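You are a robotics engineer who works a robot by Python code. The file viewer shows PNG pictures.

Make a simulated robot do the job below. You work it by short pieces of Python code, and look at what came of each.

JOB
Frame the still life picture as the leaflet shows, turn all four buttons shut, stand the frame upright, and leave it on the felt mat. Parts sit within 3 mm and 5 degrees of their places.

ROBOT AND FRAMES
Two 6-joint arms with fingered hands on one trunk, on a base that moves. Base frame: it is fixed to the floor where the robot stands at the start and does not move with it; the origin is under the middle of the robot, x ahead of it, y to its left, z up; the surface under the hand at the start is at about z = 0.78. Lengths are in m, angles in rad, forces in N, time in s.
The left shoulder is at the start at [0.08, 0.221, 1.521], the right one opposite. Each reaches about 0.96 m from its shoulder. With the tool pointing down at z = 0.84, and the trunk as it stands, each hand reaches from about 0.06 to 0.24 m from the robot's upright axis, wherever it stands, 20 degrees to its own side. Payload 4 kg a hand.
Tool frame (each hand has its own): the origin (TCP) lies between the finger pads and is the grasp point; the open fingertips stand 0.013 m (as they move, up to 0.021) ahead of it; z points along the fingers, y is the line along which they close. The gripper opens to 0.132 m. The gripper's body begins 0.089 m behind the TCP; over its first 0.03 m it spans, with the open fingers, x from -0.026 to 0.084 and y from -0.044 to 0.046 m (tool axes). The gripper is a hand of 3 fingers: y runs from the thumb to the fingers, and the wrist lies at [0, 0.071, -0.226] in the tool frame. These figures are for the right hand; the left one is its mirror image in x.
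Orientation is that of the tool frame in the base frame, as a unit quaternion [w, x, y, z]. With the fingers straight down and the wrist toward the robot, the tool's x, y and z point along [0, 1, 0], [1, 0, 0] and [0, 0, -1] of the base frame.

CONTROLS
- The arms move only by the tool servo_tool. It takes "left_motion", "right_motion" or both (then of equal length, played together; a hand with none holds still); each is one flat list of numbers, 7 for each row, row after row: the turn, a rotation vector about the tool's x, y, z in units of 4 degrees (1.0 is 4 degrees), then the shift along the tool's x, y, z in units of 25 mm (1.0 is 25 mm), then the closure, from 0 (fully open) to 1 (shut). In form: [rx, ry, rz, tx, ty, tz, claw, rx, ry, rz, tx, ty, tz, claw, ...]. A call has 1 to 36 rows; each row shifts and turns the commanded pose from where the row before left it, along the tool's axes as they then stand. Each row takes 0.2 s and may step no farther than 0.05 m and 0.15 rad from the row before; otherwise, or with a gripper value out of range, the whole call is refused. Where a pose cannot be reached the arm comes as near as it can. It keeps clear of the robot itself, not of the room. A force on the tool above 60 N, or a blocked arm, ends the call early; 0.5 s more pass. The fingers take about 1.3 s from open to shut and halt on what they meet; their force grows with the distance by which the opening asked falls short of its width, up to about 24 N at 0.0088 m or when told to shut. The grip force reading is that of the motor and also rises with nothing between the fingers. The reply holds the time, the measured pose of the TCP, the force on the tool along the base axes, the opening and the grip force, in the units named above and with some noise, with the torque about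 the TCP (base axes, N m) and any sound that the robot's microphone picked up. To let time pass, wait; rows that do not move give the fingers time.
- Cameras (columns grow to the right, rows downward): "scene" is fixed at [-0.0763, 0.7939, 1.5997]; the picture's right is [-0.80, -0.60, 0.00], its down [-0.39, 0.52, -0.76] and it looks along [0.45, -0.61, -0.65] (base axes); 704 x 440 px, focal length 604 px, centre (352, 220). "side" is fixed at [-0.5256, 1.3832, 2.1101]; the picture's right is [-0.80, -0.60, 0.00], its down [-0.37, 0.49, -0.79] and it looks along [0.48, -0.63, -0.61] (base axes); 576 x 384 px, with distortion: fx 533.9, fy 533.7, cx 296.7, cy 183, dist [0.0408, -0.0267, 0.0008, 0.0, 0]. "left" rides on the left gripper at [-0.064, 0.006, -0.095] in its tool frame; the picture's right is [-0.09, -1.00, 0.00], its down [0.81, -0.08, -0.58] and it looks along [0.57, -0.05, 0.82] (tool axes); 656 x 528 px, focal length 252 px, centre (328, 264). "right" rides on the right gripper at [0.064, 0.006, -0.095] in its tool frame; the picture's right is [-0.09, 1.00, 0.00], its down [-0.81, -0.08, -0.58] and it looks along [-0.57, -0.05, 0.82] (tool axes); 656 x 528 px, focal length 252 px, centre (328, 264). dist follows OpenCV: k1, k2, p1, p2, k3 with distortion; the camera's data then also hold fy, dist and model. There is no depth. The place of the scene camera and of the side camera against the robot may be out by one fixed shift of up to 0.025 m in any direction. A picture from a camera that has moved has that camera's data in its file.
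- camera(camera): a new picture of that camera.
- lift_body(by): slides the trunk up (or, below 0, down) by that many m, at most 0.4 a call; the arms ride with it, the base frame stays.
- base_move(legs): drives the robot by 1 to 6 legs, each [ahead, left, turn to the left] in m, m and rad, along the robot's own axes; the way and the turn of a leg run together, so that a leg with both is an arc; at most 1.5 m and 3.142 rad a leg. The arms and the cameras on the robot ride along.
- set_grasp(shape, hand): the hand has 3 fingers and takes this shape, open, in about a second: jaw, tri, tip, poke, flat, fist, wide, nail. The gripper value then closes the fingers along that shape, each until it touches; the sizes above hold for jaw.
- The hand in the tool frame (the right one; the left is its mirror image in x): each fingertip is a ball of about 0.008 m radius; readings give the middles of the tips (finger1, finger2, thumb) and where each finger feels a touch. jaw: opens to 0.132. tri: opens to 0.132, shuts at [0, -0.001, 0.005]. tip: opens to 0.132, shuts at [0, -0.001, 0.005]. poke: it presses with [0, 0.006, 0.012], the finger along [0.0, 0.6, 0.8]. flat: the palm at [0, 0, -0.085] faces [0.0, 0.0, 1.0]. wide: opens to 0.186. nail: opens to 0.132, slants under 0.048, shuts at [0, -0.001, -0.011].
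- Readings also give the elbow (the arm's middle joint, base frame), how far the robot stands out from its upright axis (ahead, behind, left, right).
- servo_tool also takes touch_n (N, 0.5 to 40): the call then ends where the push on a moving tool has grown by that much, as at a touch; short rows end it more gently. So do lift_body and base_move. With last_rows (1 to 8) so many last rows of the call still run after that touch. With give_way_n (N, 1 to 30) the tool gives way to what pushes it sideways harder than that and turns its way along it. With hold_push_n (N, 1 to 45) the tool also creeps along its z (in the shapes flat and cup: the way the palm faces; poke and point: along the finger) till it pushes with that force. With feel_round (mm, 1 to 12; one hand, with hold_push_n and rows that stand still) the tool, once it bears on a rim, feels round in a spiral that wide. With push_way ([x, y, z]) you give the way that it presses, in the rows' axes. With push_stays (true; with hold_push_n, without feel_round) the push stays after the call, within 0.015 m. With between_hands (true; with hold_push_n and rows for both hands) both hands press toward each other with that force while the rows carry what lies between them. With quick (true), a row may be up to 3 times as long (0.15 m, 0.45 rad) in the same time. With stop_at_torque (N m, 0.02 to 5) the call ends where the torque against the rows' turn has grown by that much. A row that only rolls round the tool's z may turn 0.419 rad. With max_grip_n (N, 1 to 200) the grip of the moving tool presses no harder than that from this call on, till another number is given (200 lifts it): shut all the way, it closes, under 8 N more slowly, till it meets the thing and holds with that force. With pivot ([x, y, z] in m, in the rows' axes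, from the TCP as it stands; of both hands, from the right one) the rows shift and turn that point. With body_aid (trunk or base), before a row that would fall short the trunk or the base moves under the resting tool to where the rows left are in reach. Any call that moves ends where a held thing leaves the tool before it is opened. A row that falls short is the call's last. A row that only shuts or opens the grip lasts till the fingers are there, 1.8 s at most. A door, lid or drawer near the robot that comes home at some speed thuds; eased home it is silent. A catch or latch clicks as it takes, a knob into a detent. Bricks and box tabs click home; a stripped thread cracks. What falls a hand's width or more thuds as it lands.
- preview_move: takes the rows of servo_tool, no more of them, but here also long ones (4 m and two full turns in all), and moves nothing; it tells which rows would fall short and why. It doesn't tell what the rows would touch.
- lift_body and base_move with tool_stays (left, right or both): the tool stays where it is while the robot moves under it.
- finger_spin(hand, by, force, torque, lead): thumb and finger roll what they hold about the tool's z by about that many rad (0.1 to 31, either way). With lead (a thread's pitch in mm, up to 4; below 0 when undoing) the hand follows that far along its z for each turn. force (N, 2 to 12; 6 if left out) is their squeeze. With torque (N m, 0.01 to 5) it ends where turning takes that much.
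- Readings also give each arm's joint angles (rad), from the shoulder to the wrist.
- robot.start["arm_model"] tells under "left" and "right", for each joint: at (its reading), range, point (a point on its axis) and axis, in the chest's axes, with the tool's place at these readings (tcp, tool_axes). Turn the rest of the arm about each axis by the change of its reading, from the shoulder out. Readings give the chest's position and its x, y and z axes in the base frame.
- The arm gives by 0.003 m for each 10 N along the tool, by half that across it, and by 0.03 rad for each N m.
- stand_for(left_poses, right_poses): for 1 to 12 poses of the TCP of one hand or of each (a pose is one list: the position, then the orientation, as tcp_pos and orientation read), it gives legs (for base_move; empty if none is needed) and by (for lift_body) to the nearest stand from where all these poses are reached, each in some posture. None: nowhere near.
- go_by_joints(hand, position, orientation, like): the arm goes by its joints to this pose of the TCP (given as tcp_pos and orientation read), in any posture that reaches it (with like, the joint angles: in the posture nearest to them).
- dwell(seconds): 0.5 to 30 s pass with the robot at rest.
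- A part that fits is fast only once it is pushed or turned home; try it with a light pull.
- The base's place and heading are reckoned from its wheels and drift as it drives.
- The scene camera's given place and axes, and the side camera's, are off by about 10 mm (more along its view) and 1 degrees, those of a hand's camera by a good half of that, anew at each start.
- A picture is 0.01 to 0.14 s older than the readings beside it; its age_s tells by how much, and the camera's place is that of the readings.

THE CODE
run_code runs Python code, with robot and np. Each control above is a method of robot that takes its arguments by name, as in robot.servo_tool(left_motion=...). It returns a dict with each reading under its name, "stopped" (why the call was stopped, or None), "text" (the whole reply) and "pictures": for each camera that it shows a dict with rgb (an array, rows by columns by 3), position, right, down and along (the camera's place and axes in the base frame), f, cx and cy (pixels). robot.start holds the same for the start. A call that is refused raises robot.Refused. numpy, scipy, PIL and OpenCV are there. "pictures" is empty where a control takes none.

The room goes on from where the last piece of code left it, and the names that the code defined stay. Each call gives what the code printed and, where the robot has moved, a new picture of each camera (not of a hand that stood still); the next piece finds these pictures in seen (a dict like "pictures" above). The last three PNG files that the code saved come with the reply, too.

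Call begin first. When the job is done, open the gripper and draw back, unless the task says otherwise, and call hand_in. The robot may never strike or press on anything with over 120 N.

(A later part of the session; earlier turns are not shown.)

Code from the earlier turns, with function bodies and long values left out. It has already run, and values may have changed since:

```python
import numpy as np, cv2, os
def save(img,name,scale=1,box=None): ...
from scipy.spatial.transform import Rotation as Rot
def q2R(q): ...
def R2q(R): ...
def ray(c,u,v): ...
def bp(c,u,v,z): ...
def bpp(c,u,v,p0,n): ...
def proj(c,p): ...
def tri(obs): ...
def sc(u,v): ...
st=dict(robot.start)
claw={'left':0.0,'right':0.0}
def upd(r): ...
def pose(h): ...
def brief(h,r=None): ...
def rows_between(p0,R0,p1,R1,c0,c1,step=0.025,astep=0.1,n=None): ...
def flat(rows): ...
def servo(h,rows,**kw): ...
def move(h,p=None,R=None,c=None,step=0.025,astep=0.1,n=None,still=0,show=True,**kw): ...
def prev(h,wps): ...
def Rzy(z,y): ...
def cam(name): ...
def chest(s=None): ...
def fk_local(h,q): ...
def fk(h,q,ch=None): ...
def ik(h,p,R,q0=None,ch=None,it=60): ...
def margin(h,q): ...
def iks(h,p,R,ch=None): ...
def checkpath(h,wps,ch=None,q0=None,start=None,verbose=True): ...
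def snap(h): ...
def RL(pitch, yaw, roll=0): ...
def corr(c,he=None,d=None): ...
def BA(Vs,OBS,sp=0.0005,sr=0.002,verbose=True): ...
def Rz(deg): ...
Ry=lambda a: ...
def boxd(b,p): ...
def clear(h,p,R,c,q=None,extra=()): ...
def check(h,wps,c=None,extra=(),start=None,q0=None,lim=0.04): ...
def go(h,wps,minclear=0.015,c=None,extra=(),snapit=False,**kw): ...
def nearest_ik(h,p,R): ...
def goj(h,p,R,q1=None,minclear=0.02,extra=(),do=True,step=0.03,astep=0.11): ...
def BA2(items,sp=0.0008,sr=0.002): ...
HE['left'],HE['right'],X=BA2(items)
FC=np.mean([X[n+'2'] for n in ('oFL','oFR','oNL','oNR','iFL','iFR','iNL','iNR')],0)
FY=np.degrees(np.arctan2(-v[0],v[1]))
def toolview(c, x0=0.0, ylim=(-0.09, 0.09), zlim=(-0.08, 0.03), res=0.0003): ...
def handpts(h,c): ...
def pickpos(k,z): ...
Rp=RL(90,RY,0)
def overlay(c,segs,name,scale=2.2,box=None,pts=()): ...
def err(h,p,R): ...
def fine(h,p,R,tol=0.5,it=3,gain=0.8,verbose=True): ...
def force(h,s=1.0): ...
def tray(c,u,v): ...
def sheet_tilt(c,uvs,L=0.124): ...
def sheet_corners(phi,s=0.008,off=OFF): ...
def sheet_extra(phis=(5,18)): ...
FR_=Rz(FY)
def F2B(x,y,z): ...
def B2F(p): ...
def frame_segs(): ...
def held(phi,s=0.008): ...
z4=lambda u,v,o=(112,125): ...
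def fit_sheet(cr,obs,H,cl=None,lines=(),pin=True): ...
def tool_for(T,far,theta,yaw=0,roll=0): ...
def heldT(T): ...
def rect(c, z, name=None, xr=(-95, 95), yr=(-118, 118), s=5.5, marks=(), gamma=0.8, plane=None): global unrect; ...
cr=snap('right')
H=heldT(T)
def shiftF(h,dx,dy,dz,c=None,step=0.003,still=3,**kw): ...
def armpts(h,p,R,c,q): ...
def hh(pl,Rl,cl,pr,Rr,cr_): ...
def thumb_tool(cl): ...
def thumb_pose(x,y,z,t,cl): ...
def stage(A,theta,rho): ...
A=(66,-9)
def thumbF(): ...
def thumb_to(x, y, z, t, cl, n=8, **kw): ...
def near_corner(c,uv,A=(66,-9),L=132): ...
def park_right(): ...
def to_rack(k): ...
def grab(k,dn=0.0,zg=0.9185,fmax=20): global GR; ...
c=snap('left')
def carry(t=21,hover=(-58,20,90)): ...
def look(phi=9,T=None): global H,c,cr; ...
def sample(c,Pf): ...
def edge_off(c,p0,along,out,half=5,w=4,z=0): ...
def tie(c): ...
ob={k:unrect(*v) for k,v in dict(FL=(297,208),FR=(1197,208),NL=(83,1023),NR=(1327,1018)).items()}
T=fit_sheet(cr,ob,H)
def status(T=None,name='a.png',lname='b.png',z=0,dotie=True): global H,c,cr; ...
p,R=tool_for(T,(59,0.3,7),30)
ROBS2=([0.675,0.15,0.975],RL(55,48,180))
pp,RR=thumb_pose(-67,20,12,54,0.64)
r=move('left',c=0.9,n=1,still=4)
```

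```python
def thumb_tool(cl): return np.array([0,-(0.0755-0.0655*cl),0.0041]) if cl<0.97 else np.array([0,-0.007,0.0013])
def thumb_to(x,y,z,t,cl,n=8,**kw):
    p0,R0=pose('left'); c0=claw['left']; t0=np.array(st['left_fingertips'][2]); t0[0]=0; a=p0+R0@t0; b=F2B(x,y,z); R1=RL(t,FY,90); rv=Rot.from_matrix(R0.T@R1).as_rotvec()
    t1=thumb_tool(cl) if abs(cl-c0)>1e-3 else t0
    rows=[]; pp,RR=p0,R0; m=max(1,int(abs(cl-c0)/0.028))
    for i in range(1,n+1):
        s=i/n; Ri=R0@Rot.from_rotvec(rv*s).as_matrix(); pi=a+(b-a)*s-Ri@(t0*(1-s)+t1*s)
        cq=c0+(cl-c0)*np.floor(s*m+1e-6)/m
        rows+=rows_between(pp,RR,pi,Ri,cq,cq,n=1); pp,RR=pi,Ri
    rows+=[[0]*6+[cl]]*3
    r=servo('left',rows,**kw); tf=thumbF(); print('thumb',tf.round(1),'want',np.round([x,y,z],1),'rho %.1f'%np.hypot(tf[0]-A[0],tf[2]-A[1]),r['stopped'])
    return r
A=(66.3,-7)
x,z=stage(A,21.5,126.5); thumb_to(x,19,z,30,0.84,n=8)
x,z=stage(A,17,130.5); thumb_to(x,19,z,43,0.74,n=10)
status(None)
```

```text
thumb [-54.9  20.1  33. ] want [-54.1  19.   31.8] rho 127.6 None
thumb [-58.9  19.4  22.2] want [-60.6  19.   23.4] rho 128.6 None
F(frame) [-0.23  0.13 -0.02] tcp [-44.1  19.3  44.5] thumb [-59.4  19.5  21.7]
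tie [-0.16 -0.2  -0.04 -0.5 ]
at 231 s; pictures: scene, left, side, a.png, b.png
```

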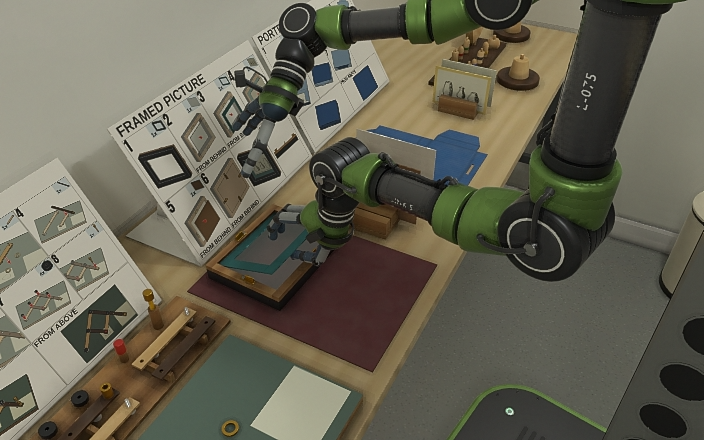

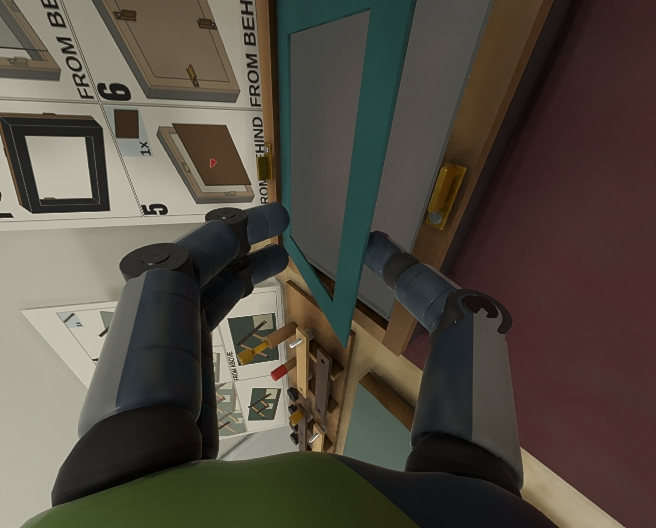

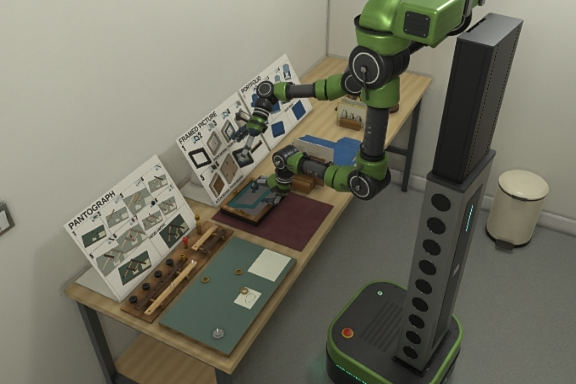

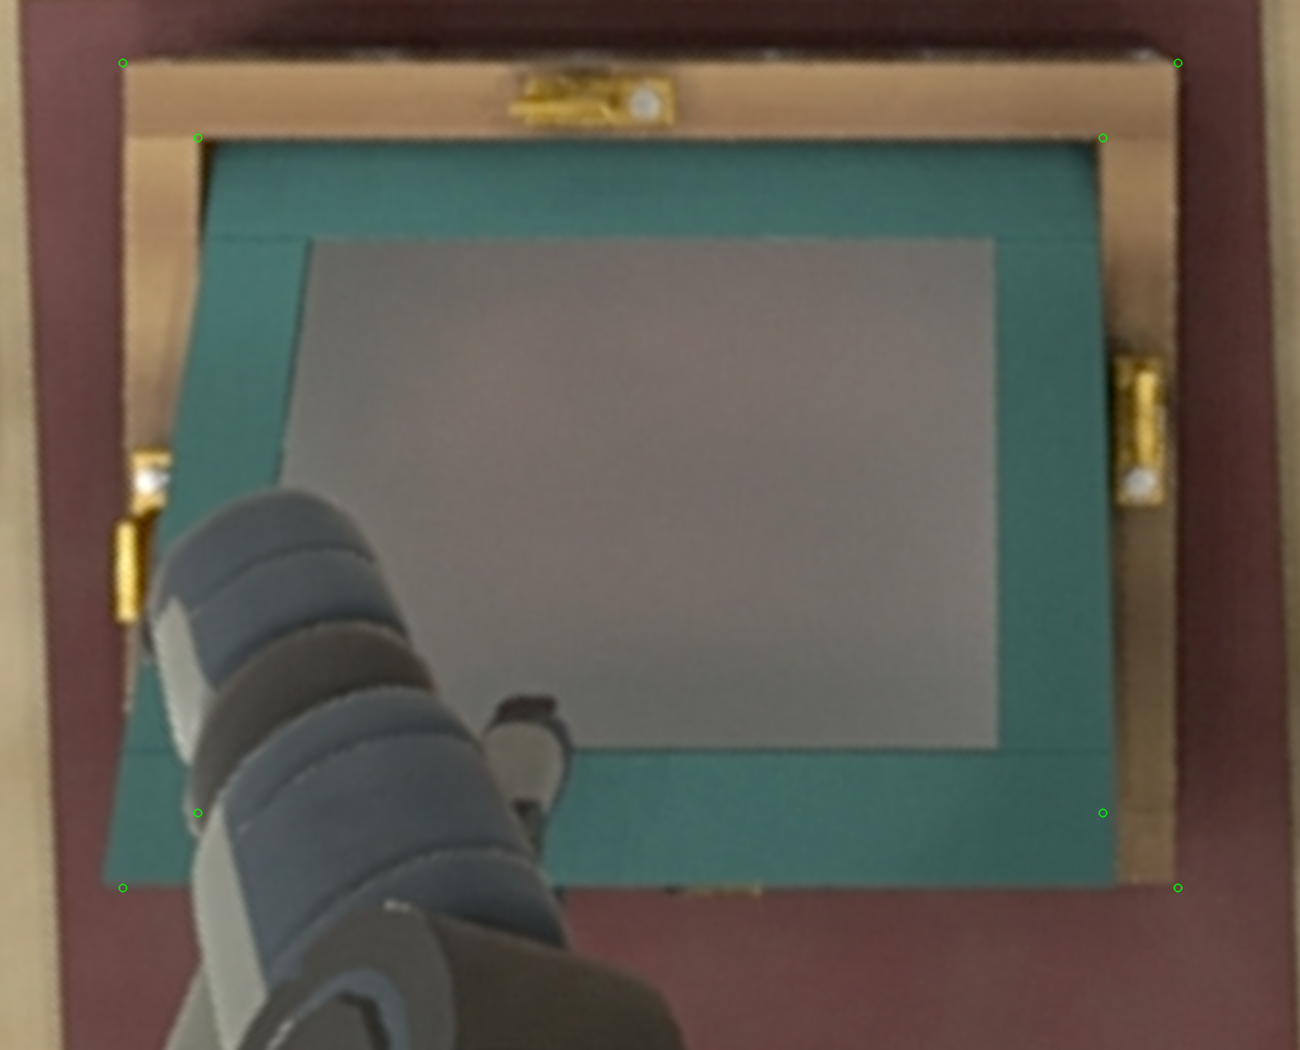

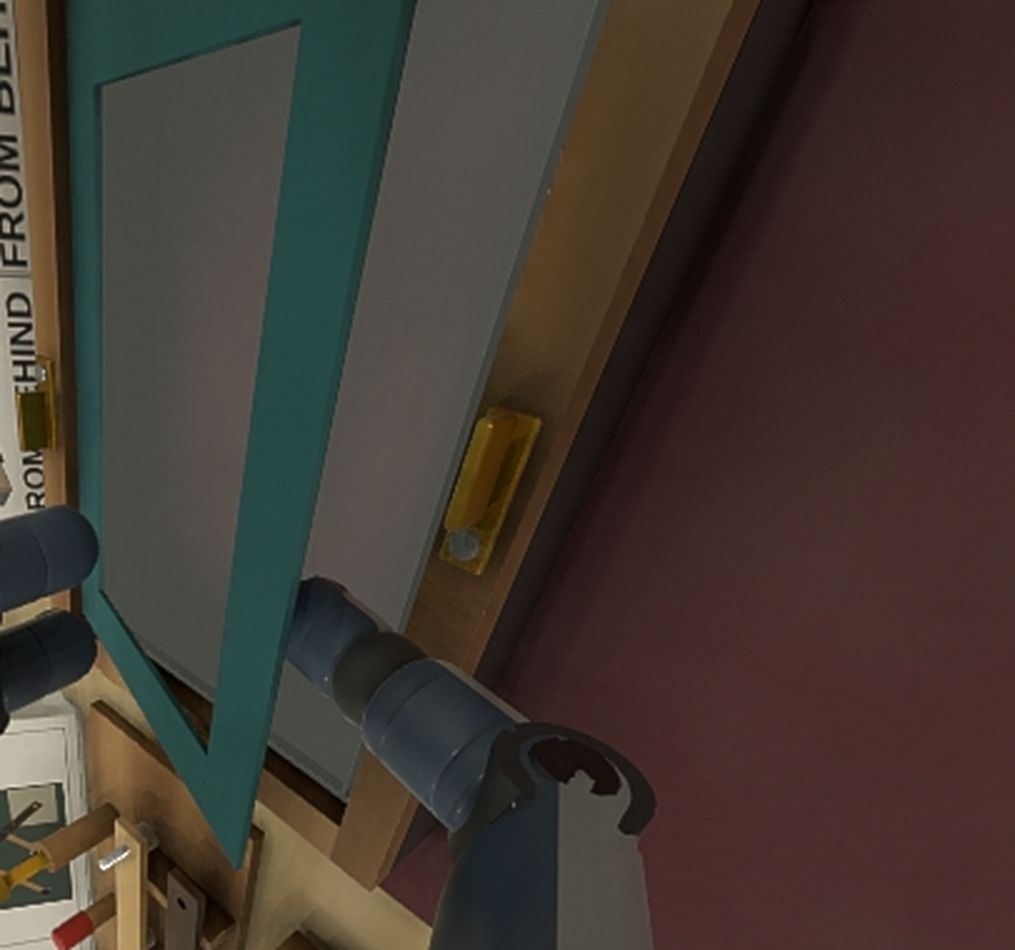

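```python
print('hh',hh(*thumb_pose(-66,19.5,12,60,0.55),0.55,*pose('right'),0))
thumb_to(-66.5,19.6,12,60,0.55,n=12)
cm=snap('left'); overlay(cm,[],'c.png',2.5,(250,0,656,380))
r=shiftF('left',-12,0,-0.5,step=0.001); print(thumbF())
status(None)
```

```text
hh 0.058
thumb [-67.3  18.6  12.6] want [-66.5  19.6  12. ] rho 135.1 None
[-78.8841  17.458   11.7337]
F(frame) [0.23 0.12 0.17] tcp [-46.8  18.1  34.9] thumb [-78.8  17.4  11.7]
tie [-0.12 -0.22  0.11 -0.68]
at 239 s; pictures: scene, left, side, c.png, a.png, b.png
```

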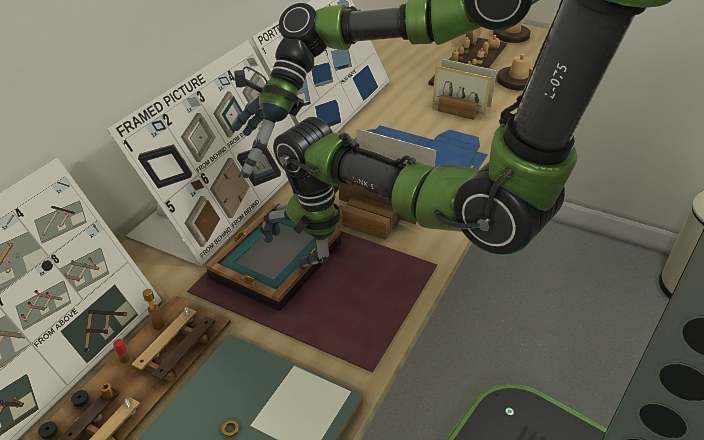

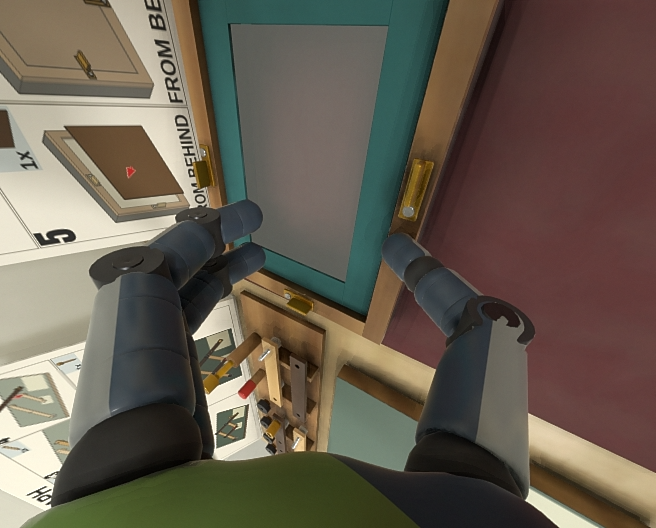

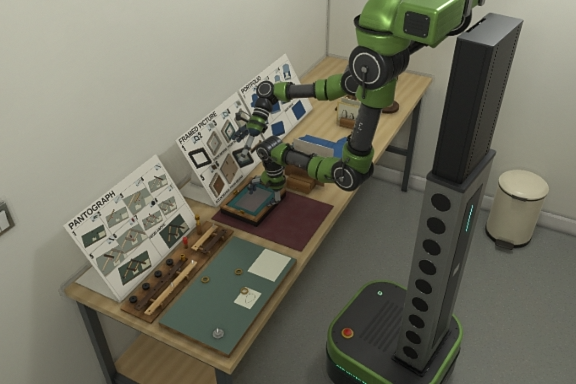

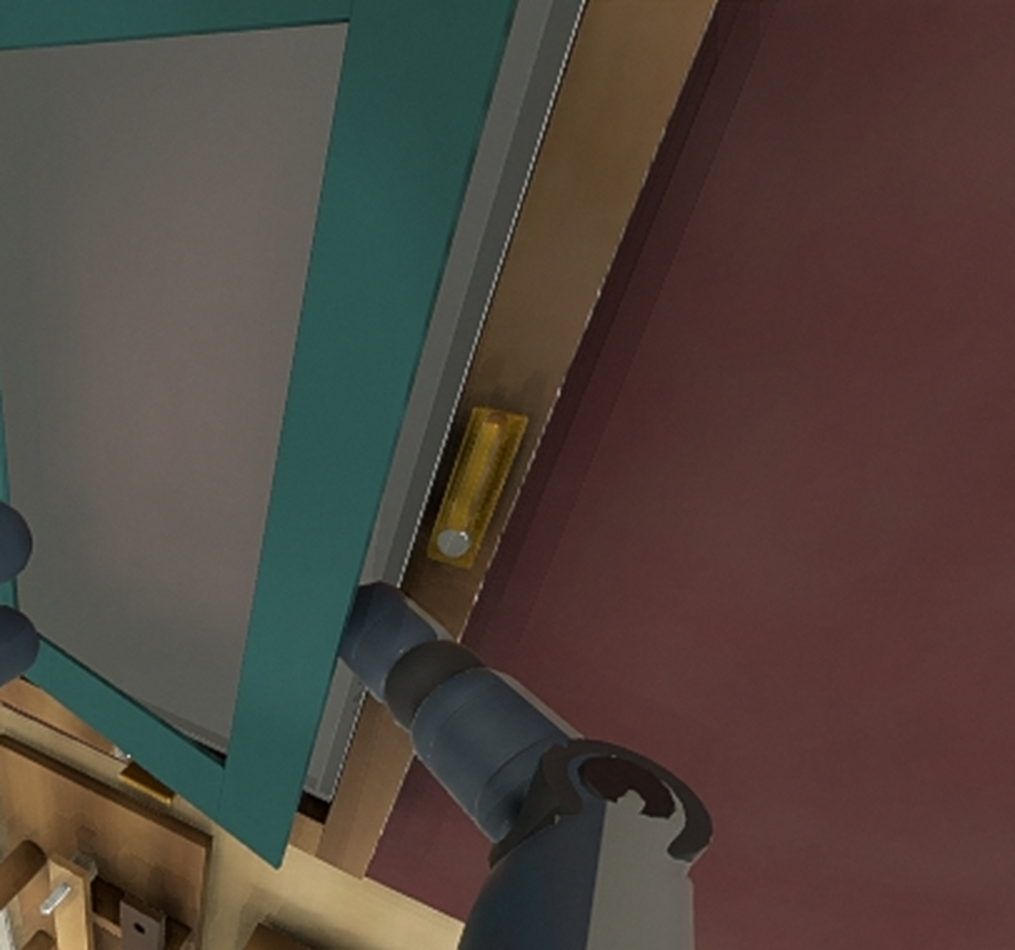

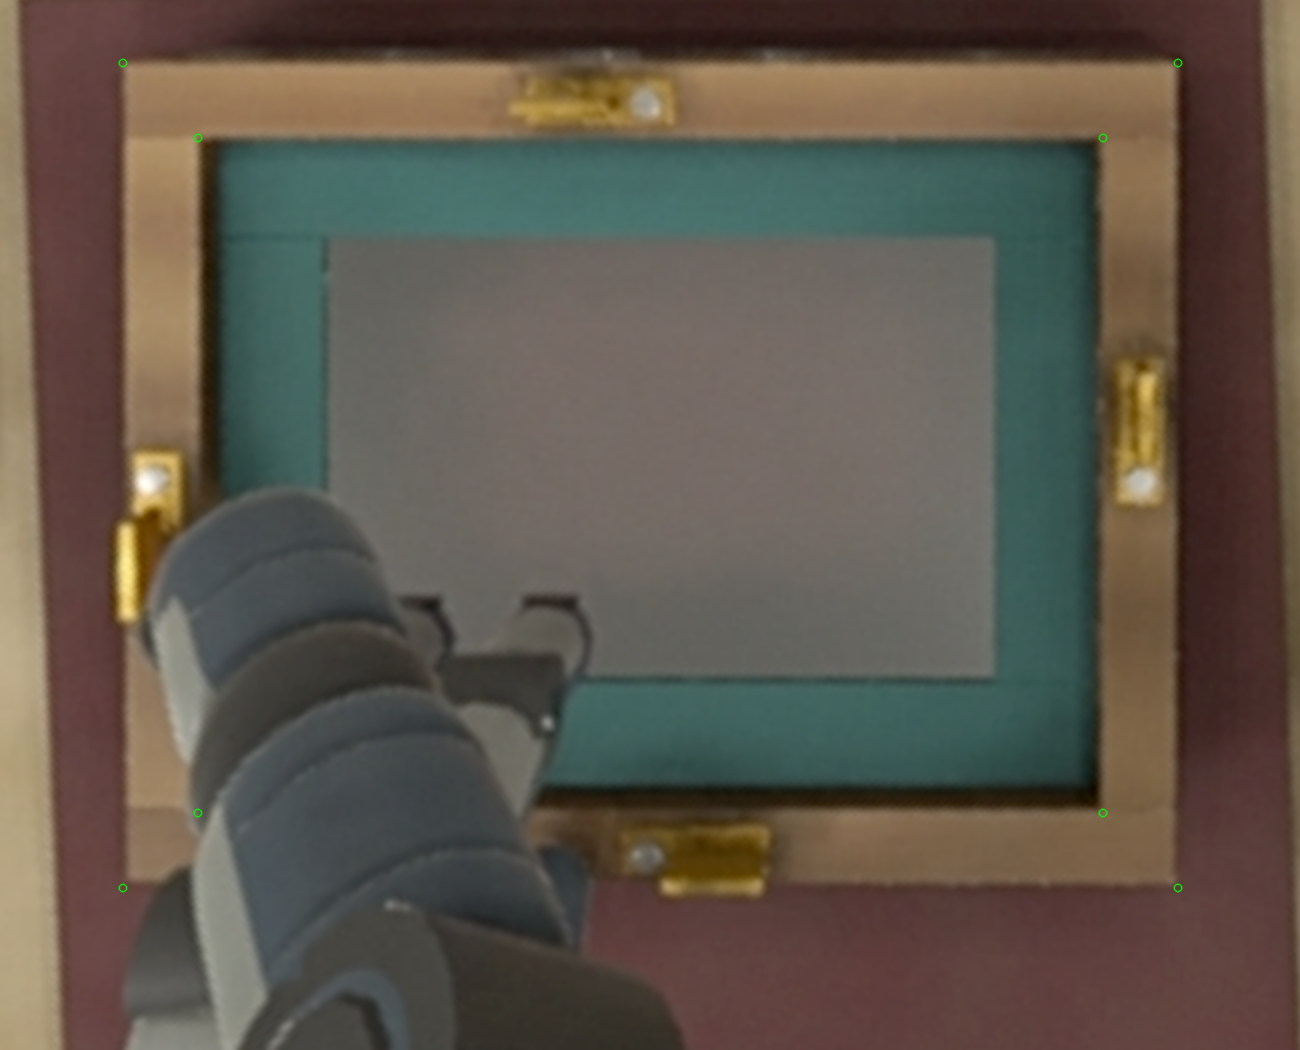

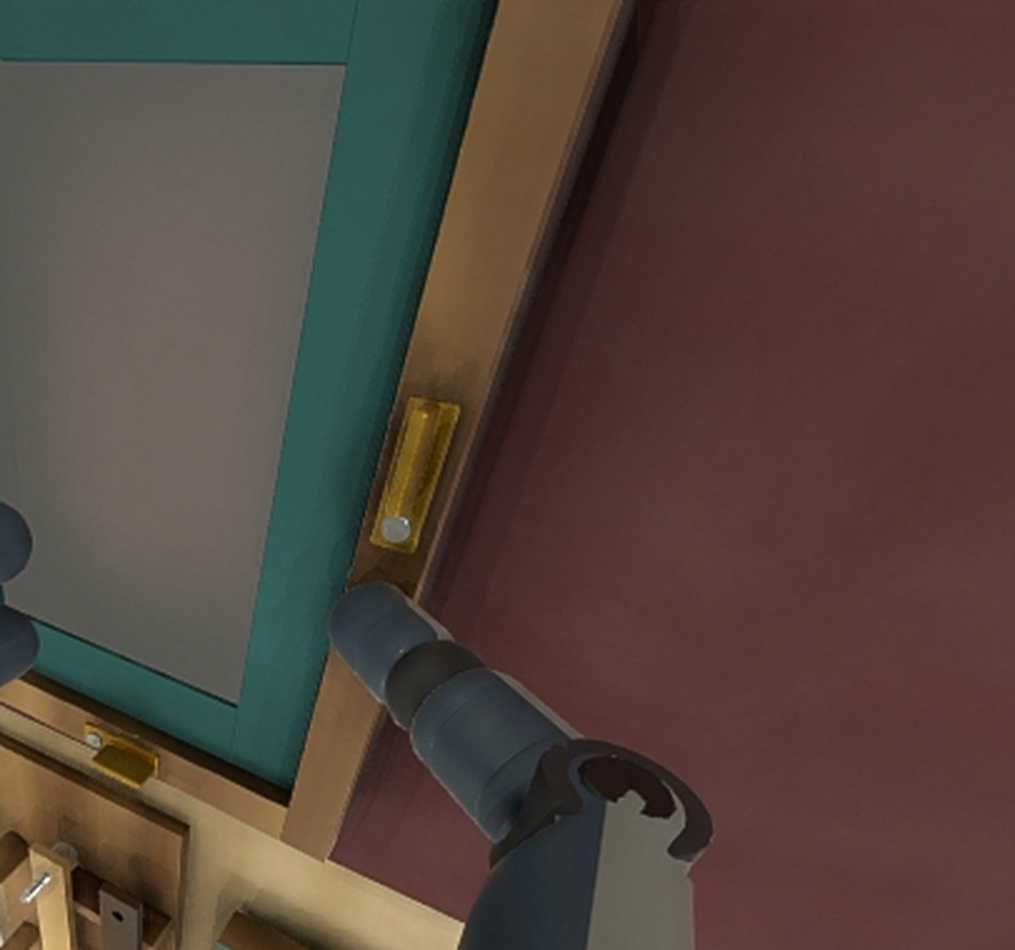

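```python
def park_right():
    return go('right',[([0.64,-0.04,1.06],RL(52,35,175)),([0.58,-0.34,1.05],RL(42,5,160))])
r=shiftF('left',-15,0,40,step=0.01,still=0)
park_right()
print('hh',hh(pickpos('p',1.085),Rp,1,*pose('right'),0))
if to_rack('p'):
    c=snap('left'); overlay(c,[(X[k+'F'],X[k+'N']) for k in 'bp'],'a.png',3,(150,60,500,400),pts=[pickpos('p',0.9245)]); print(st['left_fingertips'])
```

```text
to [ 0.64 -0.04  1.06] q [-0.09  0.33  1.54  0.89 -1.71  0.92] mg 0.30 err 0.0000 jump 0.11 
to [ 0.58 -0.34  1.05] q [ 0.51  0.09  1.79  0.85 -1.77  0.56] mg 0.24 err 0.0000 jump 0.03 
right p [ 0.6382 -0.0397  1.0596] z [ 0.506  0.357 -0.785] y [ 0.625 -0.779  0.048] F [0.3, 0.5, -0.6] T [-0.02, -0.03, -0.01] gap 0.1317 grip 0.2 stop None
right p [ 0.5807 -0.3389  1.0535] z [ 0.74   0.066 -0.669] y [ 0.315 -0.913  0.258] F [-0.4, 0.1, -0.5] T [-0.03, -0.04, 0.01] gap 0.1317 grip 0.1 stop None
hh 0.116
to [0.48 0.17 0.99] q [-0.04 -0.18  2.03  0.45 -1.67  0.91] mg 0.21 err 0.0000 jump 0.08 
to [ 0.496  -0.1148  0.99  ] q [-0.58  0.29  1.51  0.51 -1.32  2.31] mg 0.34 err 0.0000 jump 0.10 
to [ 0.496  -0.1148  0.955 ] q [-0.58  0.28  1.42  0.52 -1.23  2.26] mg 0.71 err 0.0000 jump 0.05 rack:0.016(tip)
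left p [0.481  0.171  0.9907] z [ 0.568  0.078 -0.819] y [0.479 0.778 0.406] F [-0.7, 0.5, 0.2] T [0.0, 0.01, 0.02] gap 0.0127 grip 0.0 stop None
left p [ 0.497  -0.1167  0.9892] z [ 0.002  0.002 -1.   ] y [-0.169  0.986  0.002] F [-0.2, 0.7, 0.0] T [-0.03, -0.01, 0.0] gap 0.0127 grip 0.0 stop None
left p [ 0.4971 -0.1141  0.9561] z [ 0.002  0.    -1.   ] y [-0.169  0.986 -0.   ] F [0.1, 0.1, 0.0] T [0.01, 0.01, -0.02] gap 0.0127 grip 0.2 stop None
  fine [-1.33 -1.25  0.4 ] [-0.25  0.21 -0.06]
  fine [ 0.27  0.35 -0.8 ] [ 0.24 -0.09 -0.06]
[[-0.012, 0.014, 0.0047], [0.0123, 0.0157, 0.005], [0.0, -0.0163, 0.004]]
at 259 s; pictures: scene, right, left, side, a.png
```

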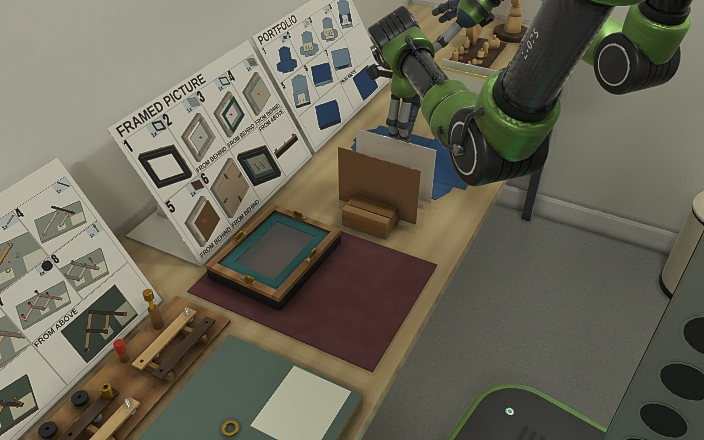

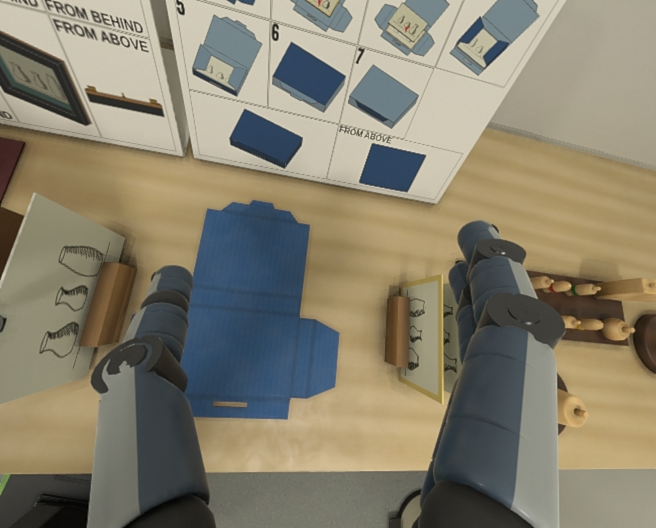

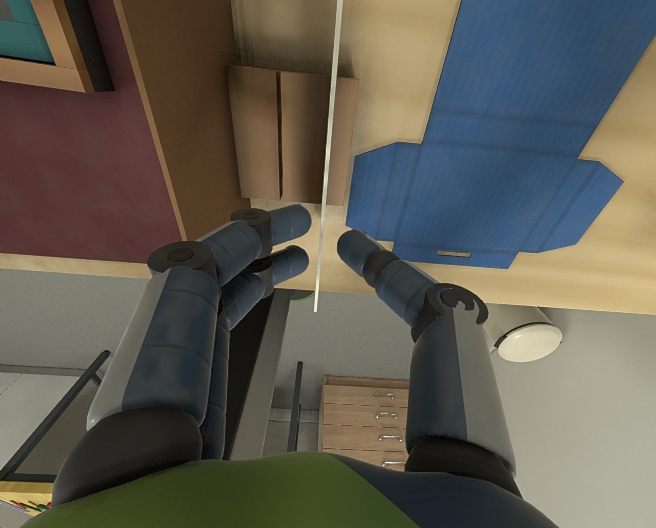

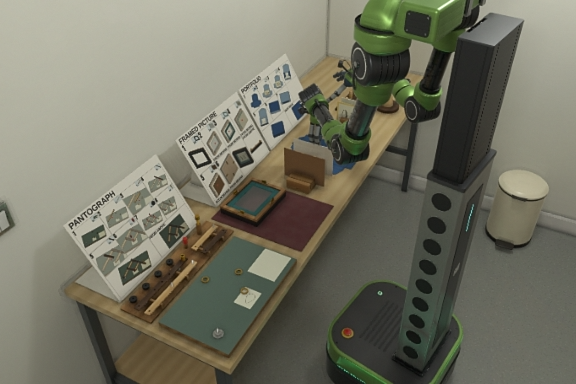

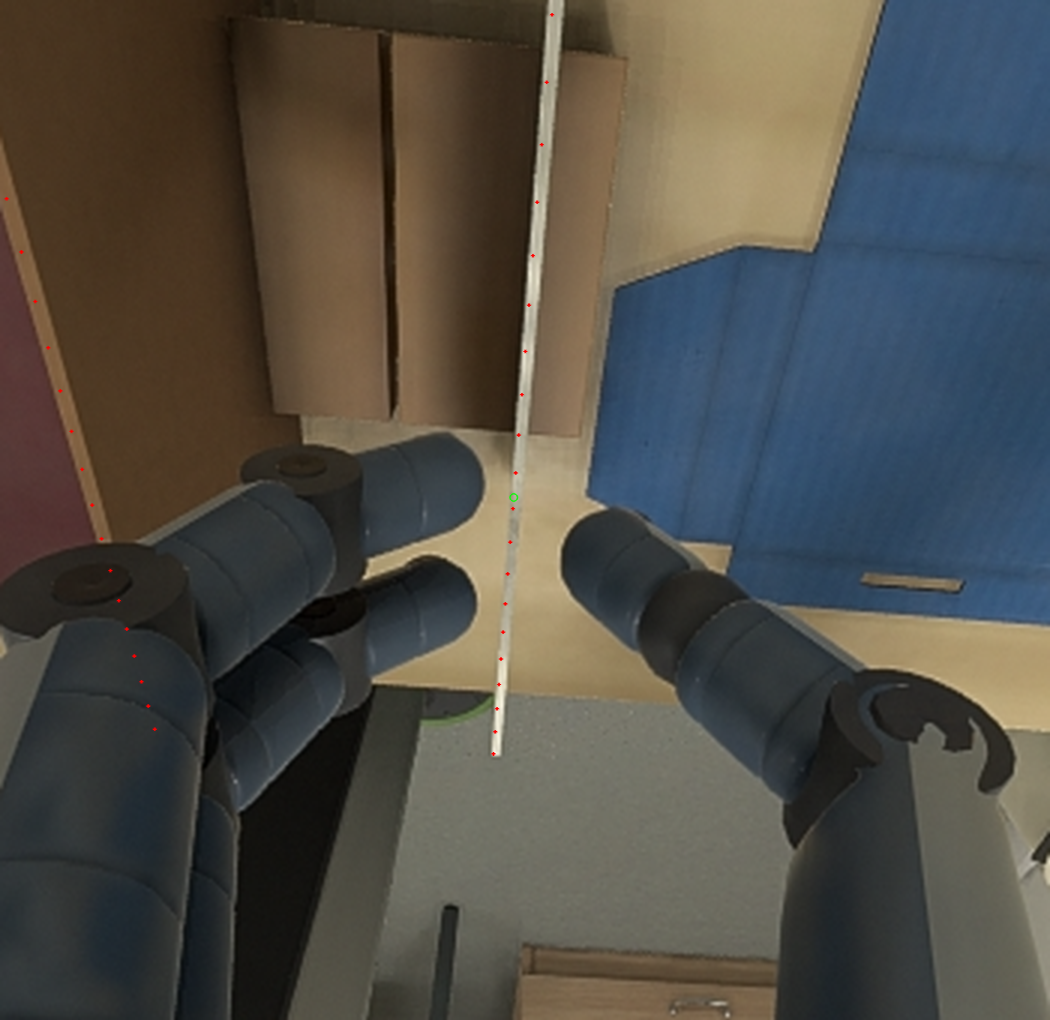

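```python
if grab('p',0.0,zg=0.919):
    c=snap('left'); save(c['rgb'],'c.png',1.5)
    if st['left_finger_gap']>0.003 and carry(): look(9)
```

```text
fine [-0.63  2.15 -0.6 ] [ 0.02 -0.23 -0.06]
  fine [-0.53 -0.75  1.  ] [ 0.02 -0.23 -0.06]
  fine [0.07 0.15 0.2 ] [-0.05  0.57  0.06]
left p [ 0.4961 -0.1146  0.919 ] z [-0.01   0.001 -1.   ] y [-0.169  0.986  0.003] F [-0.6, 1.2, 0.3] T [0.01, -0.01, 0.02] gap 0.0026 grip 19.9 stop None
[[-0.0117, 0.0072, 0.004], [0.0119, 0.0079, 0.0039], [-0.0001, -0.0076, 0.0026]] [[-0.0119, 0.0017, 0.004], [0.0124, 0.0011, 0.0043], [0.0, 0.0003, 0.001]]
left p [ 0.4973 -0.1154  0.9807] z [-0.01  -0.001 -1.   ] y [-0.169  0.986  0.001] F [0.1, 0.1, -0.3] T [-0.01, -0.01, 0.01] gap 0.0031 grip 19.7 stop None
[ 0.16  0.33 -0.17]
to [0.47  0.1   1.085] q [-0.21 -0.04  2.2   0.56 -1.85  1.52] mg 0.16 err 0.0000 jump 0.08 rack:0.019(sheet)
to [0.48 0.2  1.  ] q [-0.05 -0.34  2.1   0.17 -1.44  0.43] mg 0.17 err 0.0000 jump 0.10 
to [0.5144 0.2096 0.9065] q [-0.13 -0.3   1.69 -0.16 -0.91  0.33] mg 0.52 err 0.0000 jump 0.09 frame:0.013(sheet)
left p [0.4708 0.0993 1.0857] z [ 0.42   0.063 -0.905] y [0.312 0.927 0.209] F [0.1, -0.9, -1.2] T [0.0, 0.02, -0.01] gap 0.0027 grip 19.3 stop None
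left p [0.4795 0.201  0.9991] z [ 0.811  0.112 -0.575] y [0.49  0.408 0.771] F [0.3, 0.7, -0.4] T [-0.02, 0.0, -0.01] gap 0.0027 grip 19.7 stop None
left p [0.5149 0.2106 0.9063] z [ 0.926  0.12  -0.358] y [0.355 0.046 0.934] F [-0.1, 0.7, -0.3] T [-0.03, 0.03, 0.02] gap 0.0027 grip 20.1 stop None
to [ 0.63 -0.05  1.06] q [-0.1   0.28  1.61  0.84 -1.71  0.93] mg 0.23 err 0.0000 jump 0.04 
to [0.635 0.1   1.01 ] q [-0.35  0.43  1.24  0.86 -1.45  0.98] mg 0.33 err 0.0000 jump 0.05 
to [0.625 0.185 0.965] q [-0.49  0.55  0.92  0.88 -1.23  0.89] mg 0.59 err 0.0000 jump 0.07 
right p [ 0.6297 -0.0496  1.0591] z [ 0.534  0.304 -0.789] y [ 0.608 -0.786  0.108] F [-0.4, -0.9, 0.1] T [0.03, -0.02, 0.01] gap 0.1317 grip 0.0 stop None
right p [0.6345 0.0981 1.0102] z [ 0.44   0.369 -0.819] y [ 0.644 -0.765  0.001] F [-0.6, -0.2, -0.2] T [-0.01, -0.02, -0.02] gap 0.1317 grip 0.1 stop None
right p [0.6251 0.1866 0.9657] z [ 0.424  0.383 -0.821] y [ 0.667 -0.745 -0.003] F [0.7, -0.1, -0.6] T [0.01, 0.01, 0.03] gap 0.1317 grip 0.1 stop None
{'NL': array([-62.5,  92.2,  93.7]), 'NR': array([-62.6, -85.8,  93.9]), 'FL': array([51.8, 92.1, 27.5]), 'FR': array([ 51.6, -85.9,  27.8])}
at 287 s; pictures: scene, right, left, side, c.png, a.png, b.png
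```

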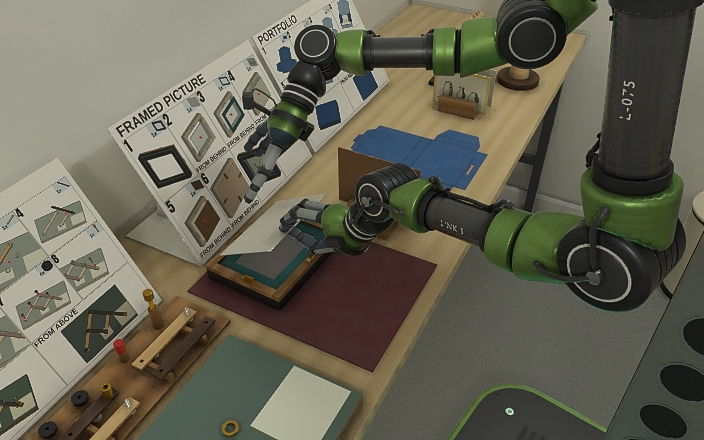

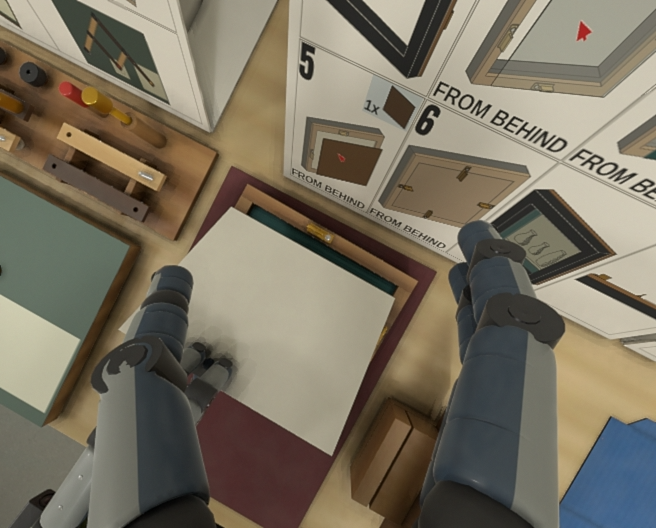

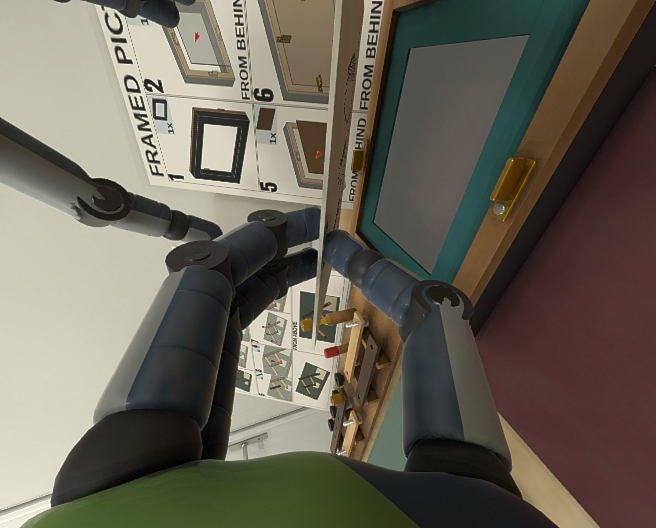

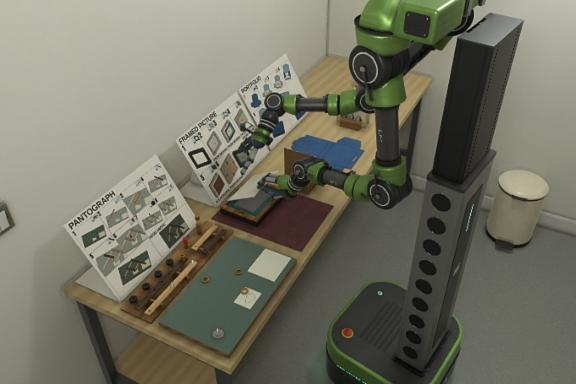

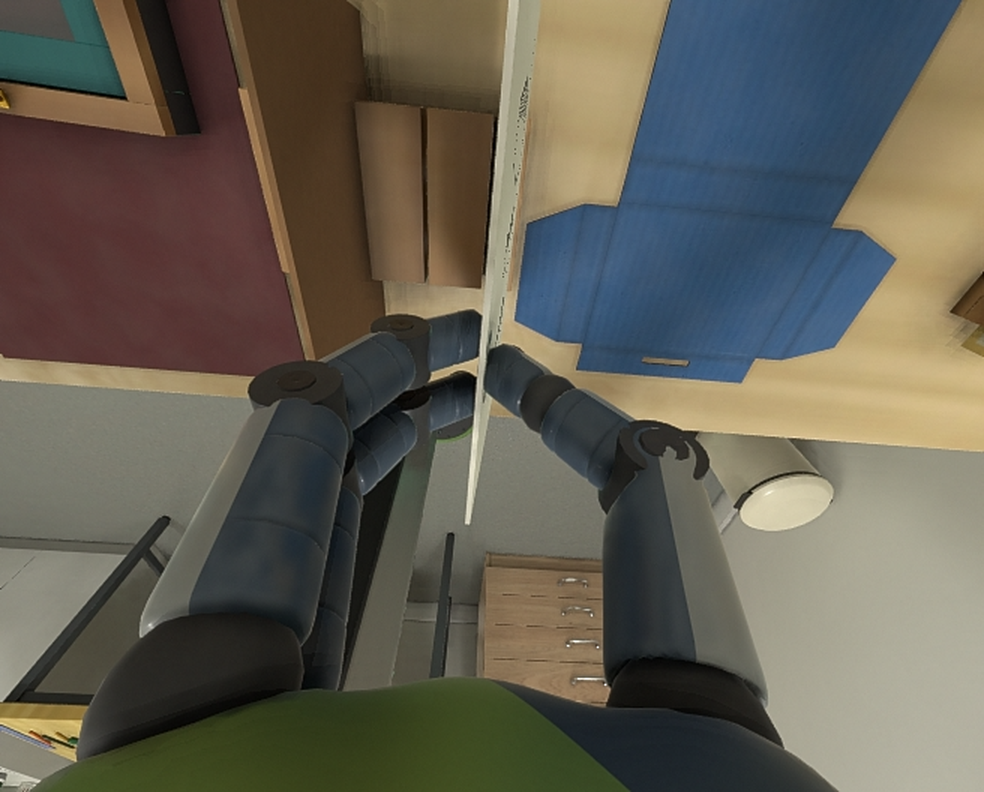

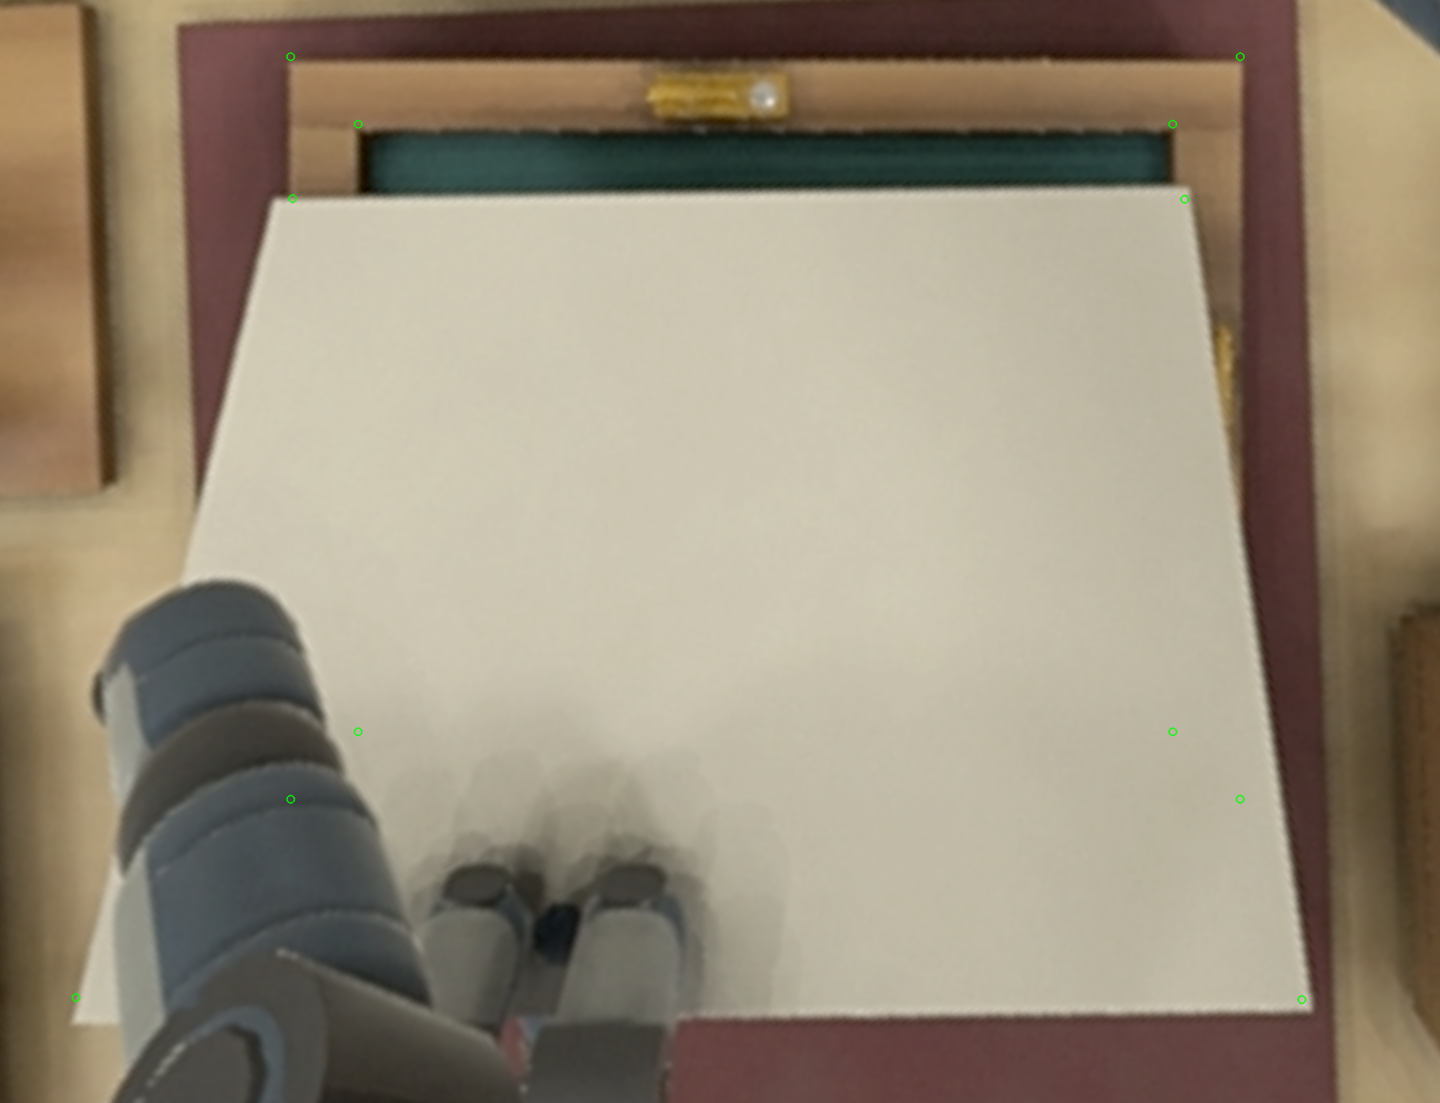

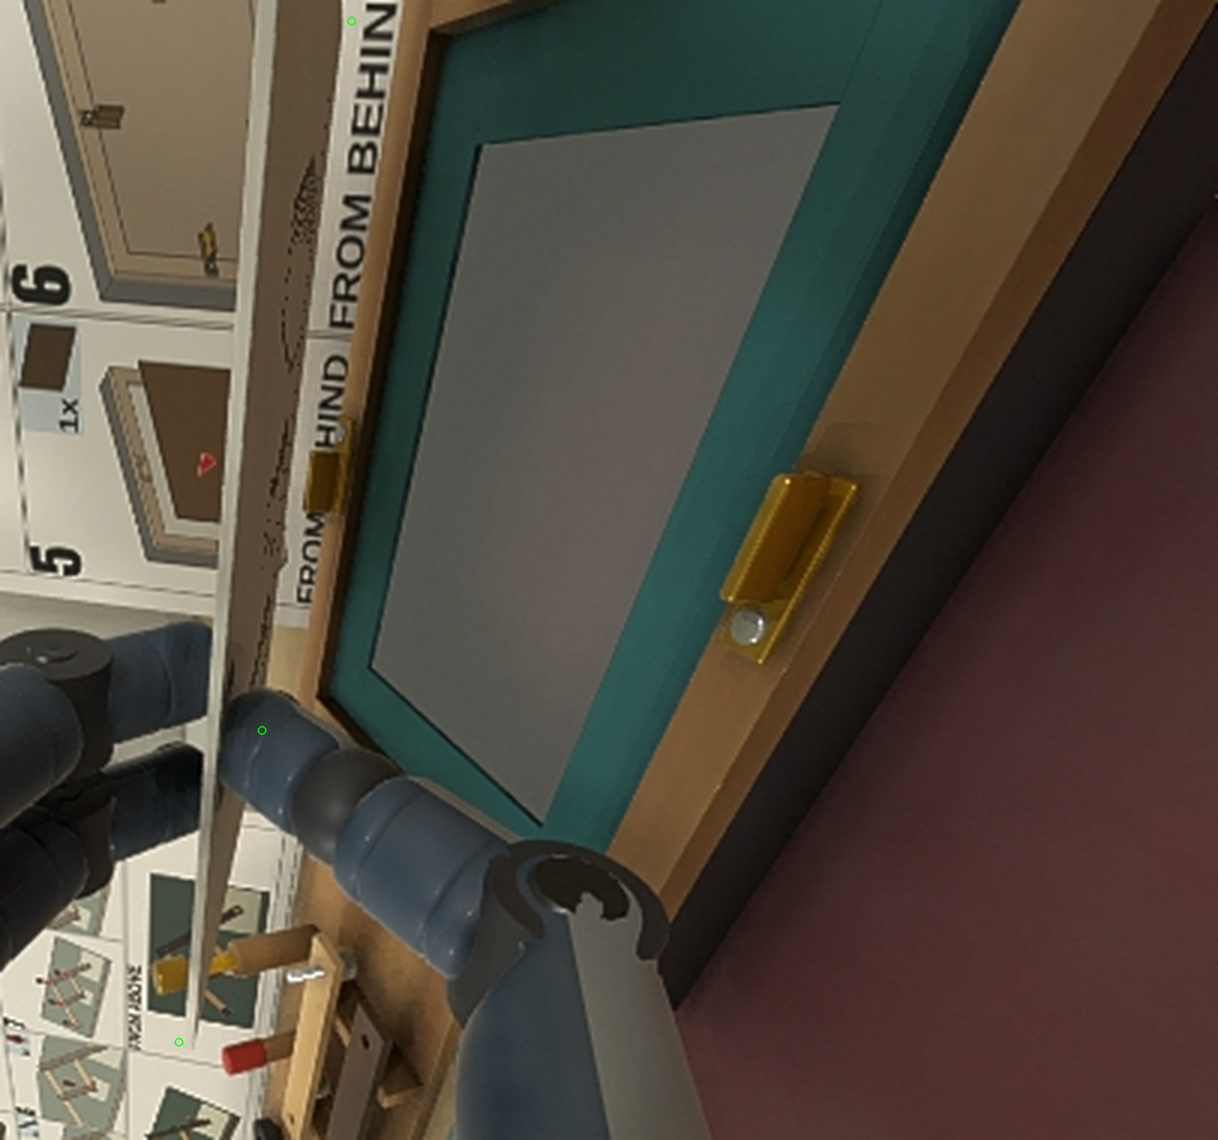

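```python
ob={k:unrect(*v) for k,v in dict(FL=(274,199),FR=(1189,188),NL=(75,1022),NR=(1311,1010)).items()}
tie(cr)
T=fit_sheet(cr,ob,H)
p,R=tool_for(T,(60,0.3,6),28.5); print(B2F(p),R[:,2])
move('left',p,R,step=0.006,astep=0.04,still=3,touch_n=3); fine('left',p,R,tol=0.8,it=2)
status(T)
```

```text
tie [-0.98 -0.85  0.24  0.35]
res [-0.2  0.1  0.2  0.2  0.1  0.  -0.1 -0.2 -0.4]
{'FL': array([52.6, 93.2, 32.9]), 'FR': array([ 54.8, -85.4,  33.5]), 'NL': array([-64.7,  91.9,  94.3]), 'NR': array([-62.5, -86.7,  95. ])}
yaw,pitch,roll [ 0.6  27.65 -0.24] pinch in sheet [-56.7  20.5  -0.4]
[-50.2518  20.8345  64.4279] [ 0.9213  0.1091 -0.3733]
left p [0.5214 0.2093 0.8806] z [ 0.921  0.111 -0.374] y [0.372 0.043 0.927] F [-0.7, 0.2, -1.1] T [0.02, 0.05, -0.01] gap 0.002 grip 20.2 stop None
  fine [ 0.82 -1.4   0.17] [-0.06  0.08  0.  ]
  fine [ 0.42 -0.1   0.67] [ 0.22 -0.33 -0.23]
F(frame) [ 0.24  0.11 -0.38] tcp [-49.9  20.7  65.1] thumb [-49.7  20.4  58.6]
tie [-1.09 -1.02  0.14  0.4 ]
{'FL': array([61. , 89.2,  7.6]), 'FR': array([ 60.3, -89.4,   7. ]), 'NL': array([-55.7,  89.5,  70. ]), 'NR': array([-56.4, -89.1,  69.5])}
at 293 s; pictures: scene, left, side, a.png, b.png
```

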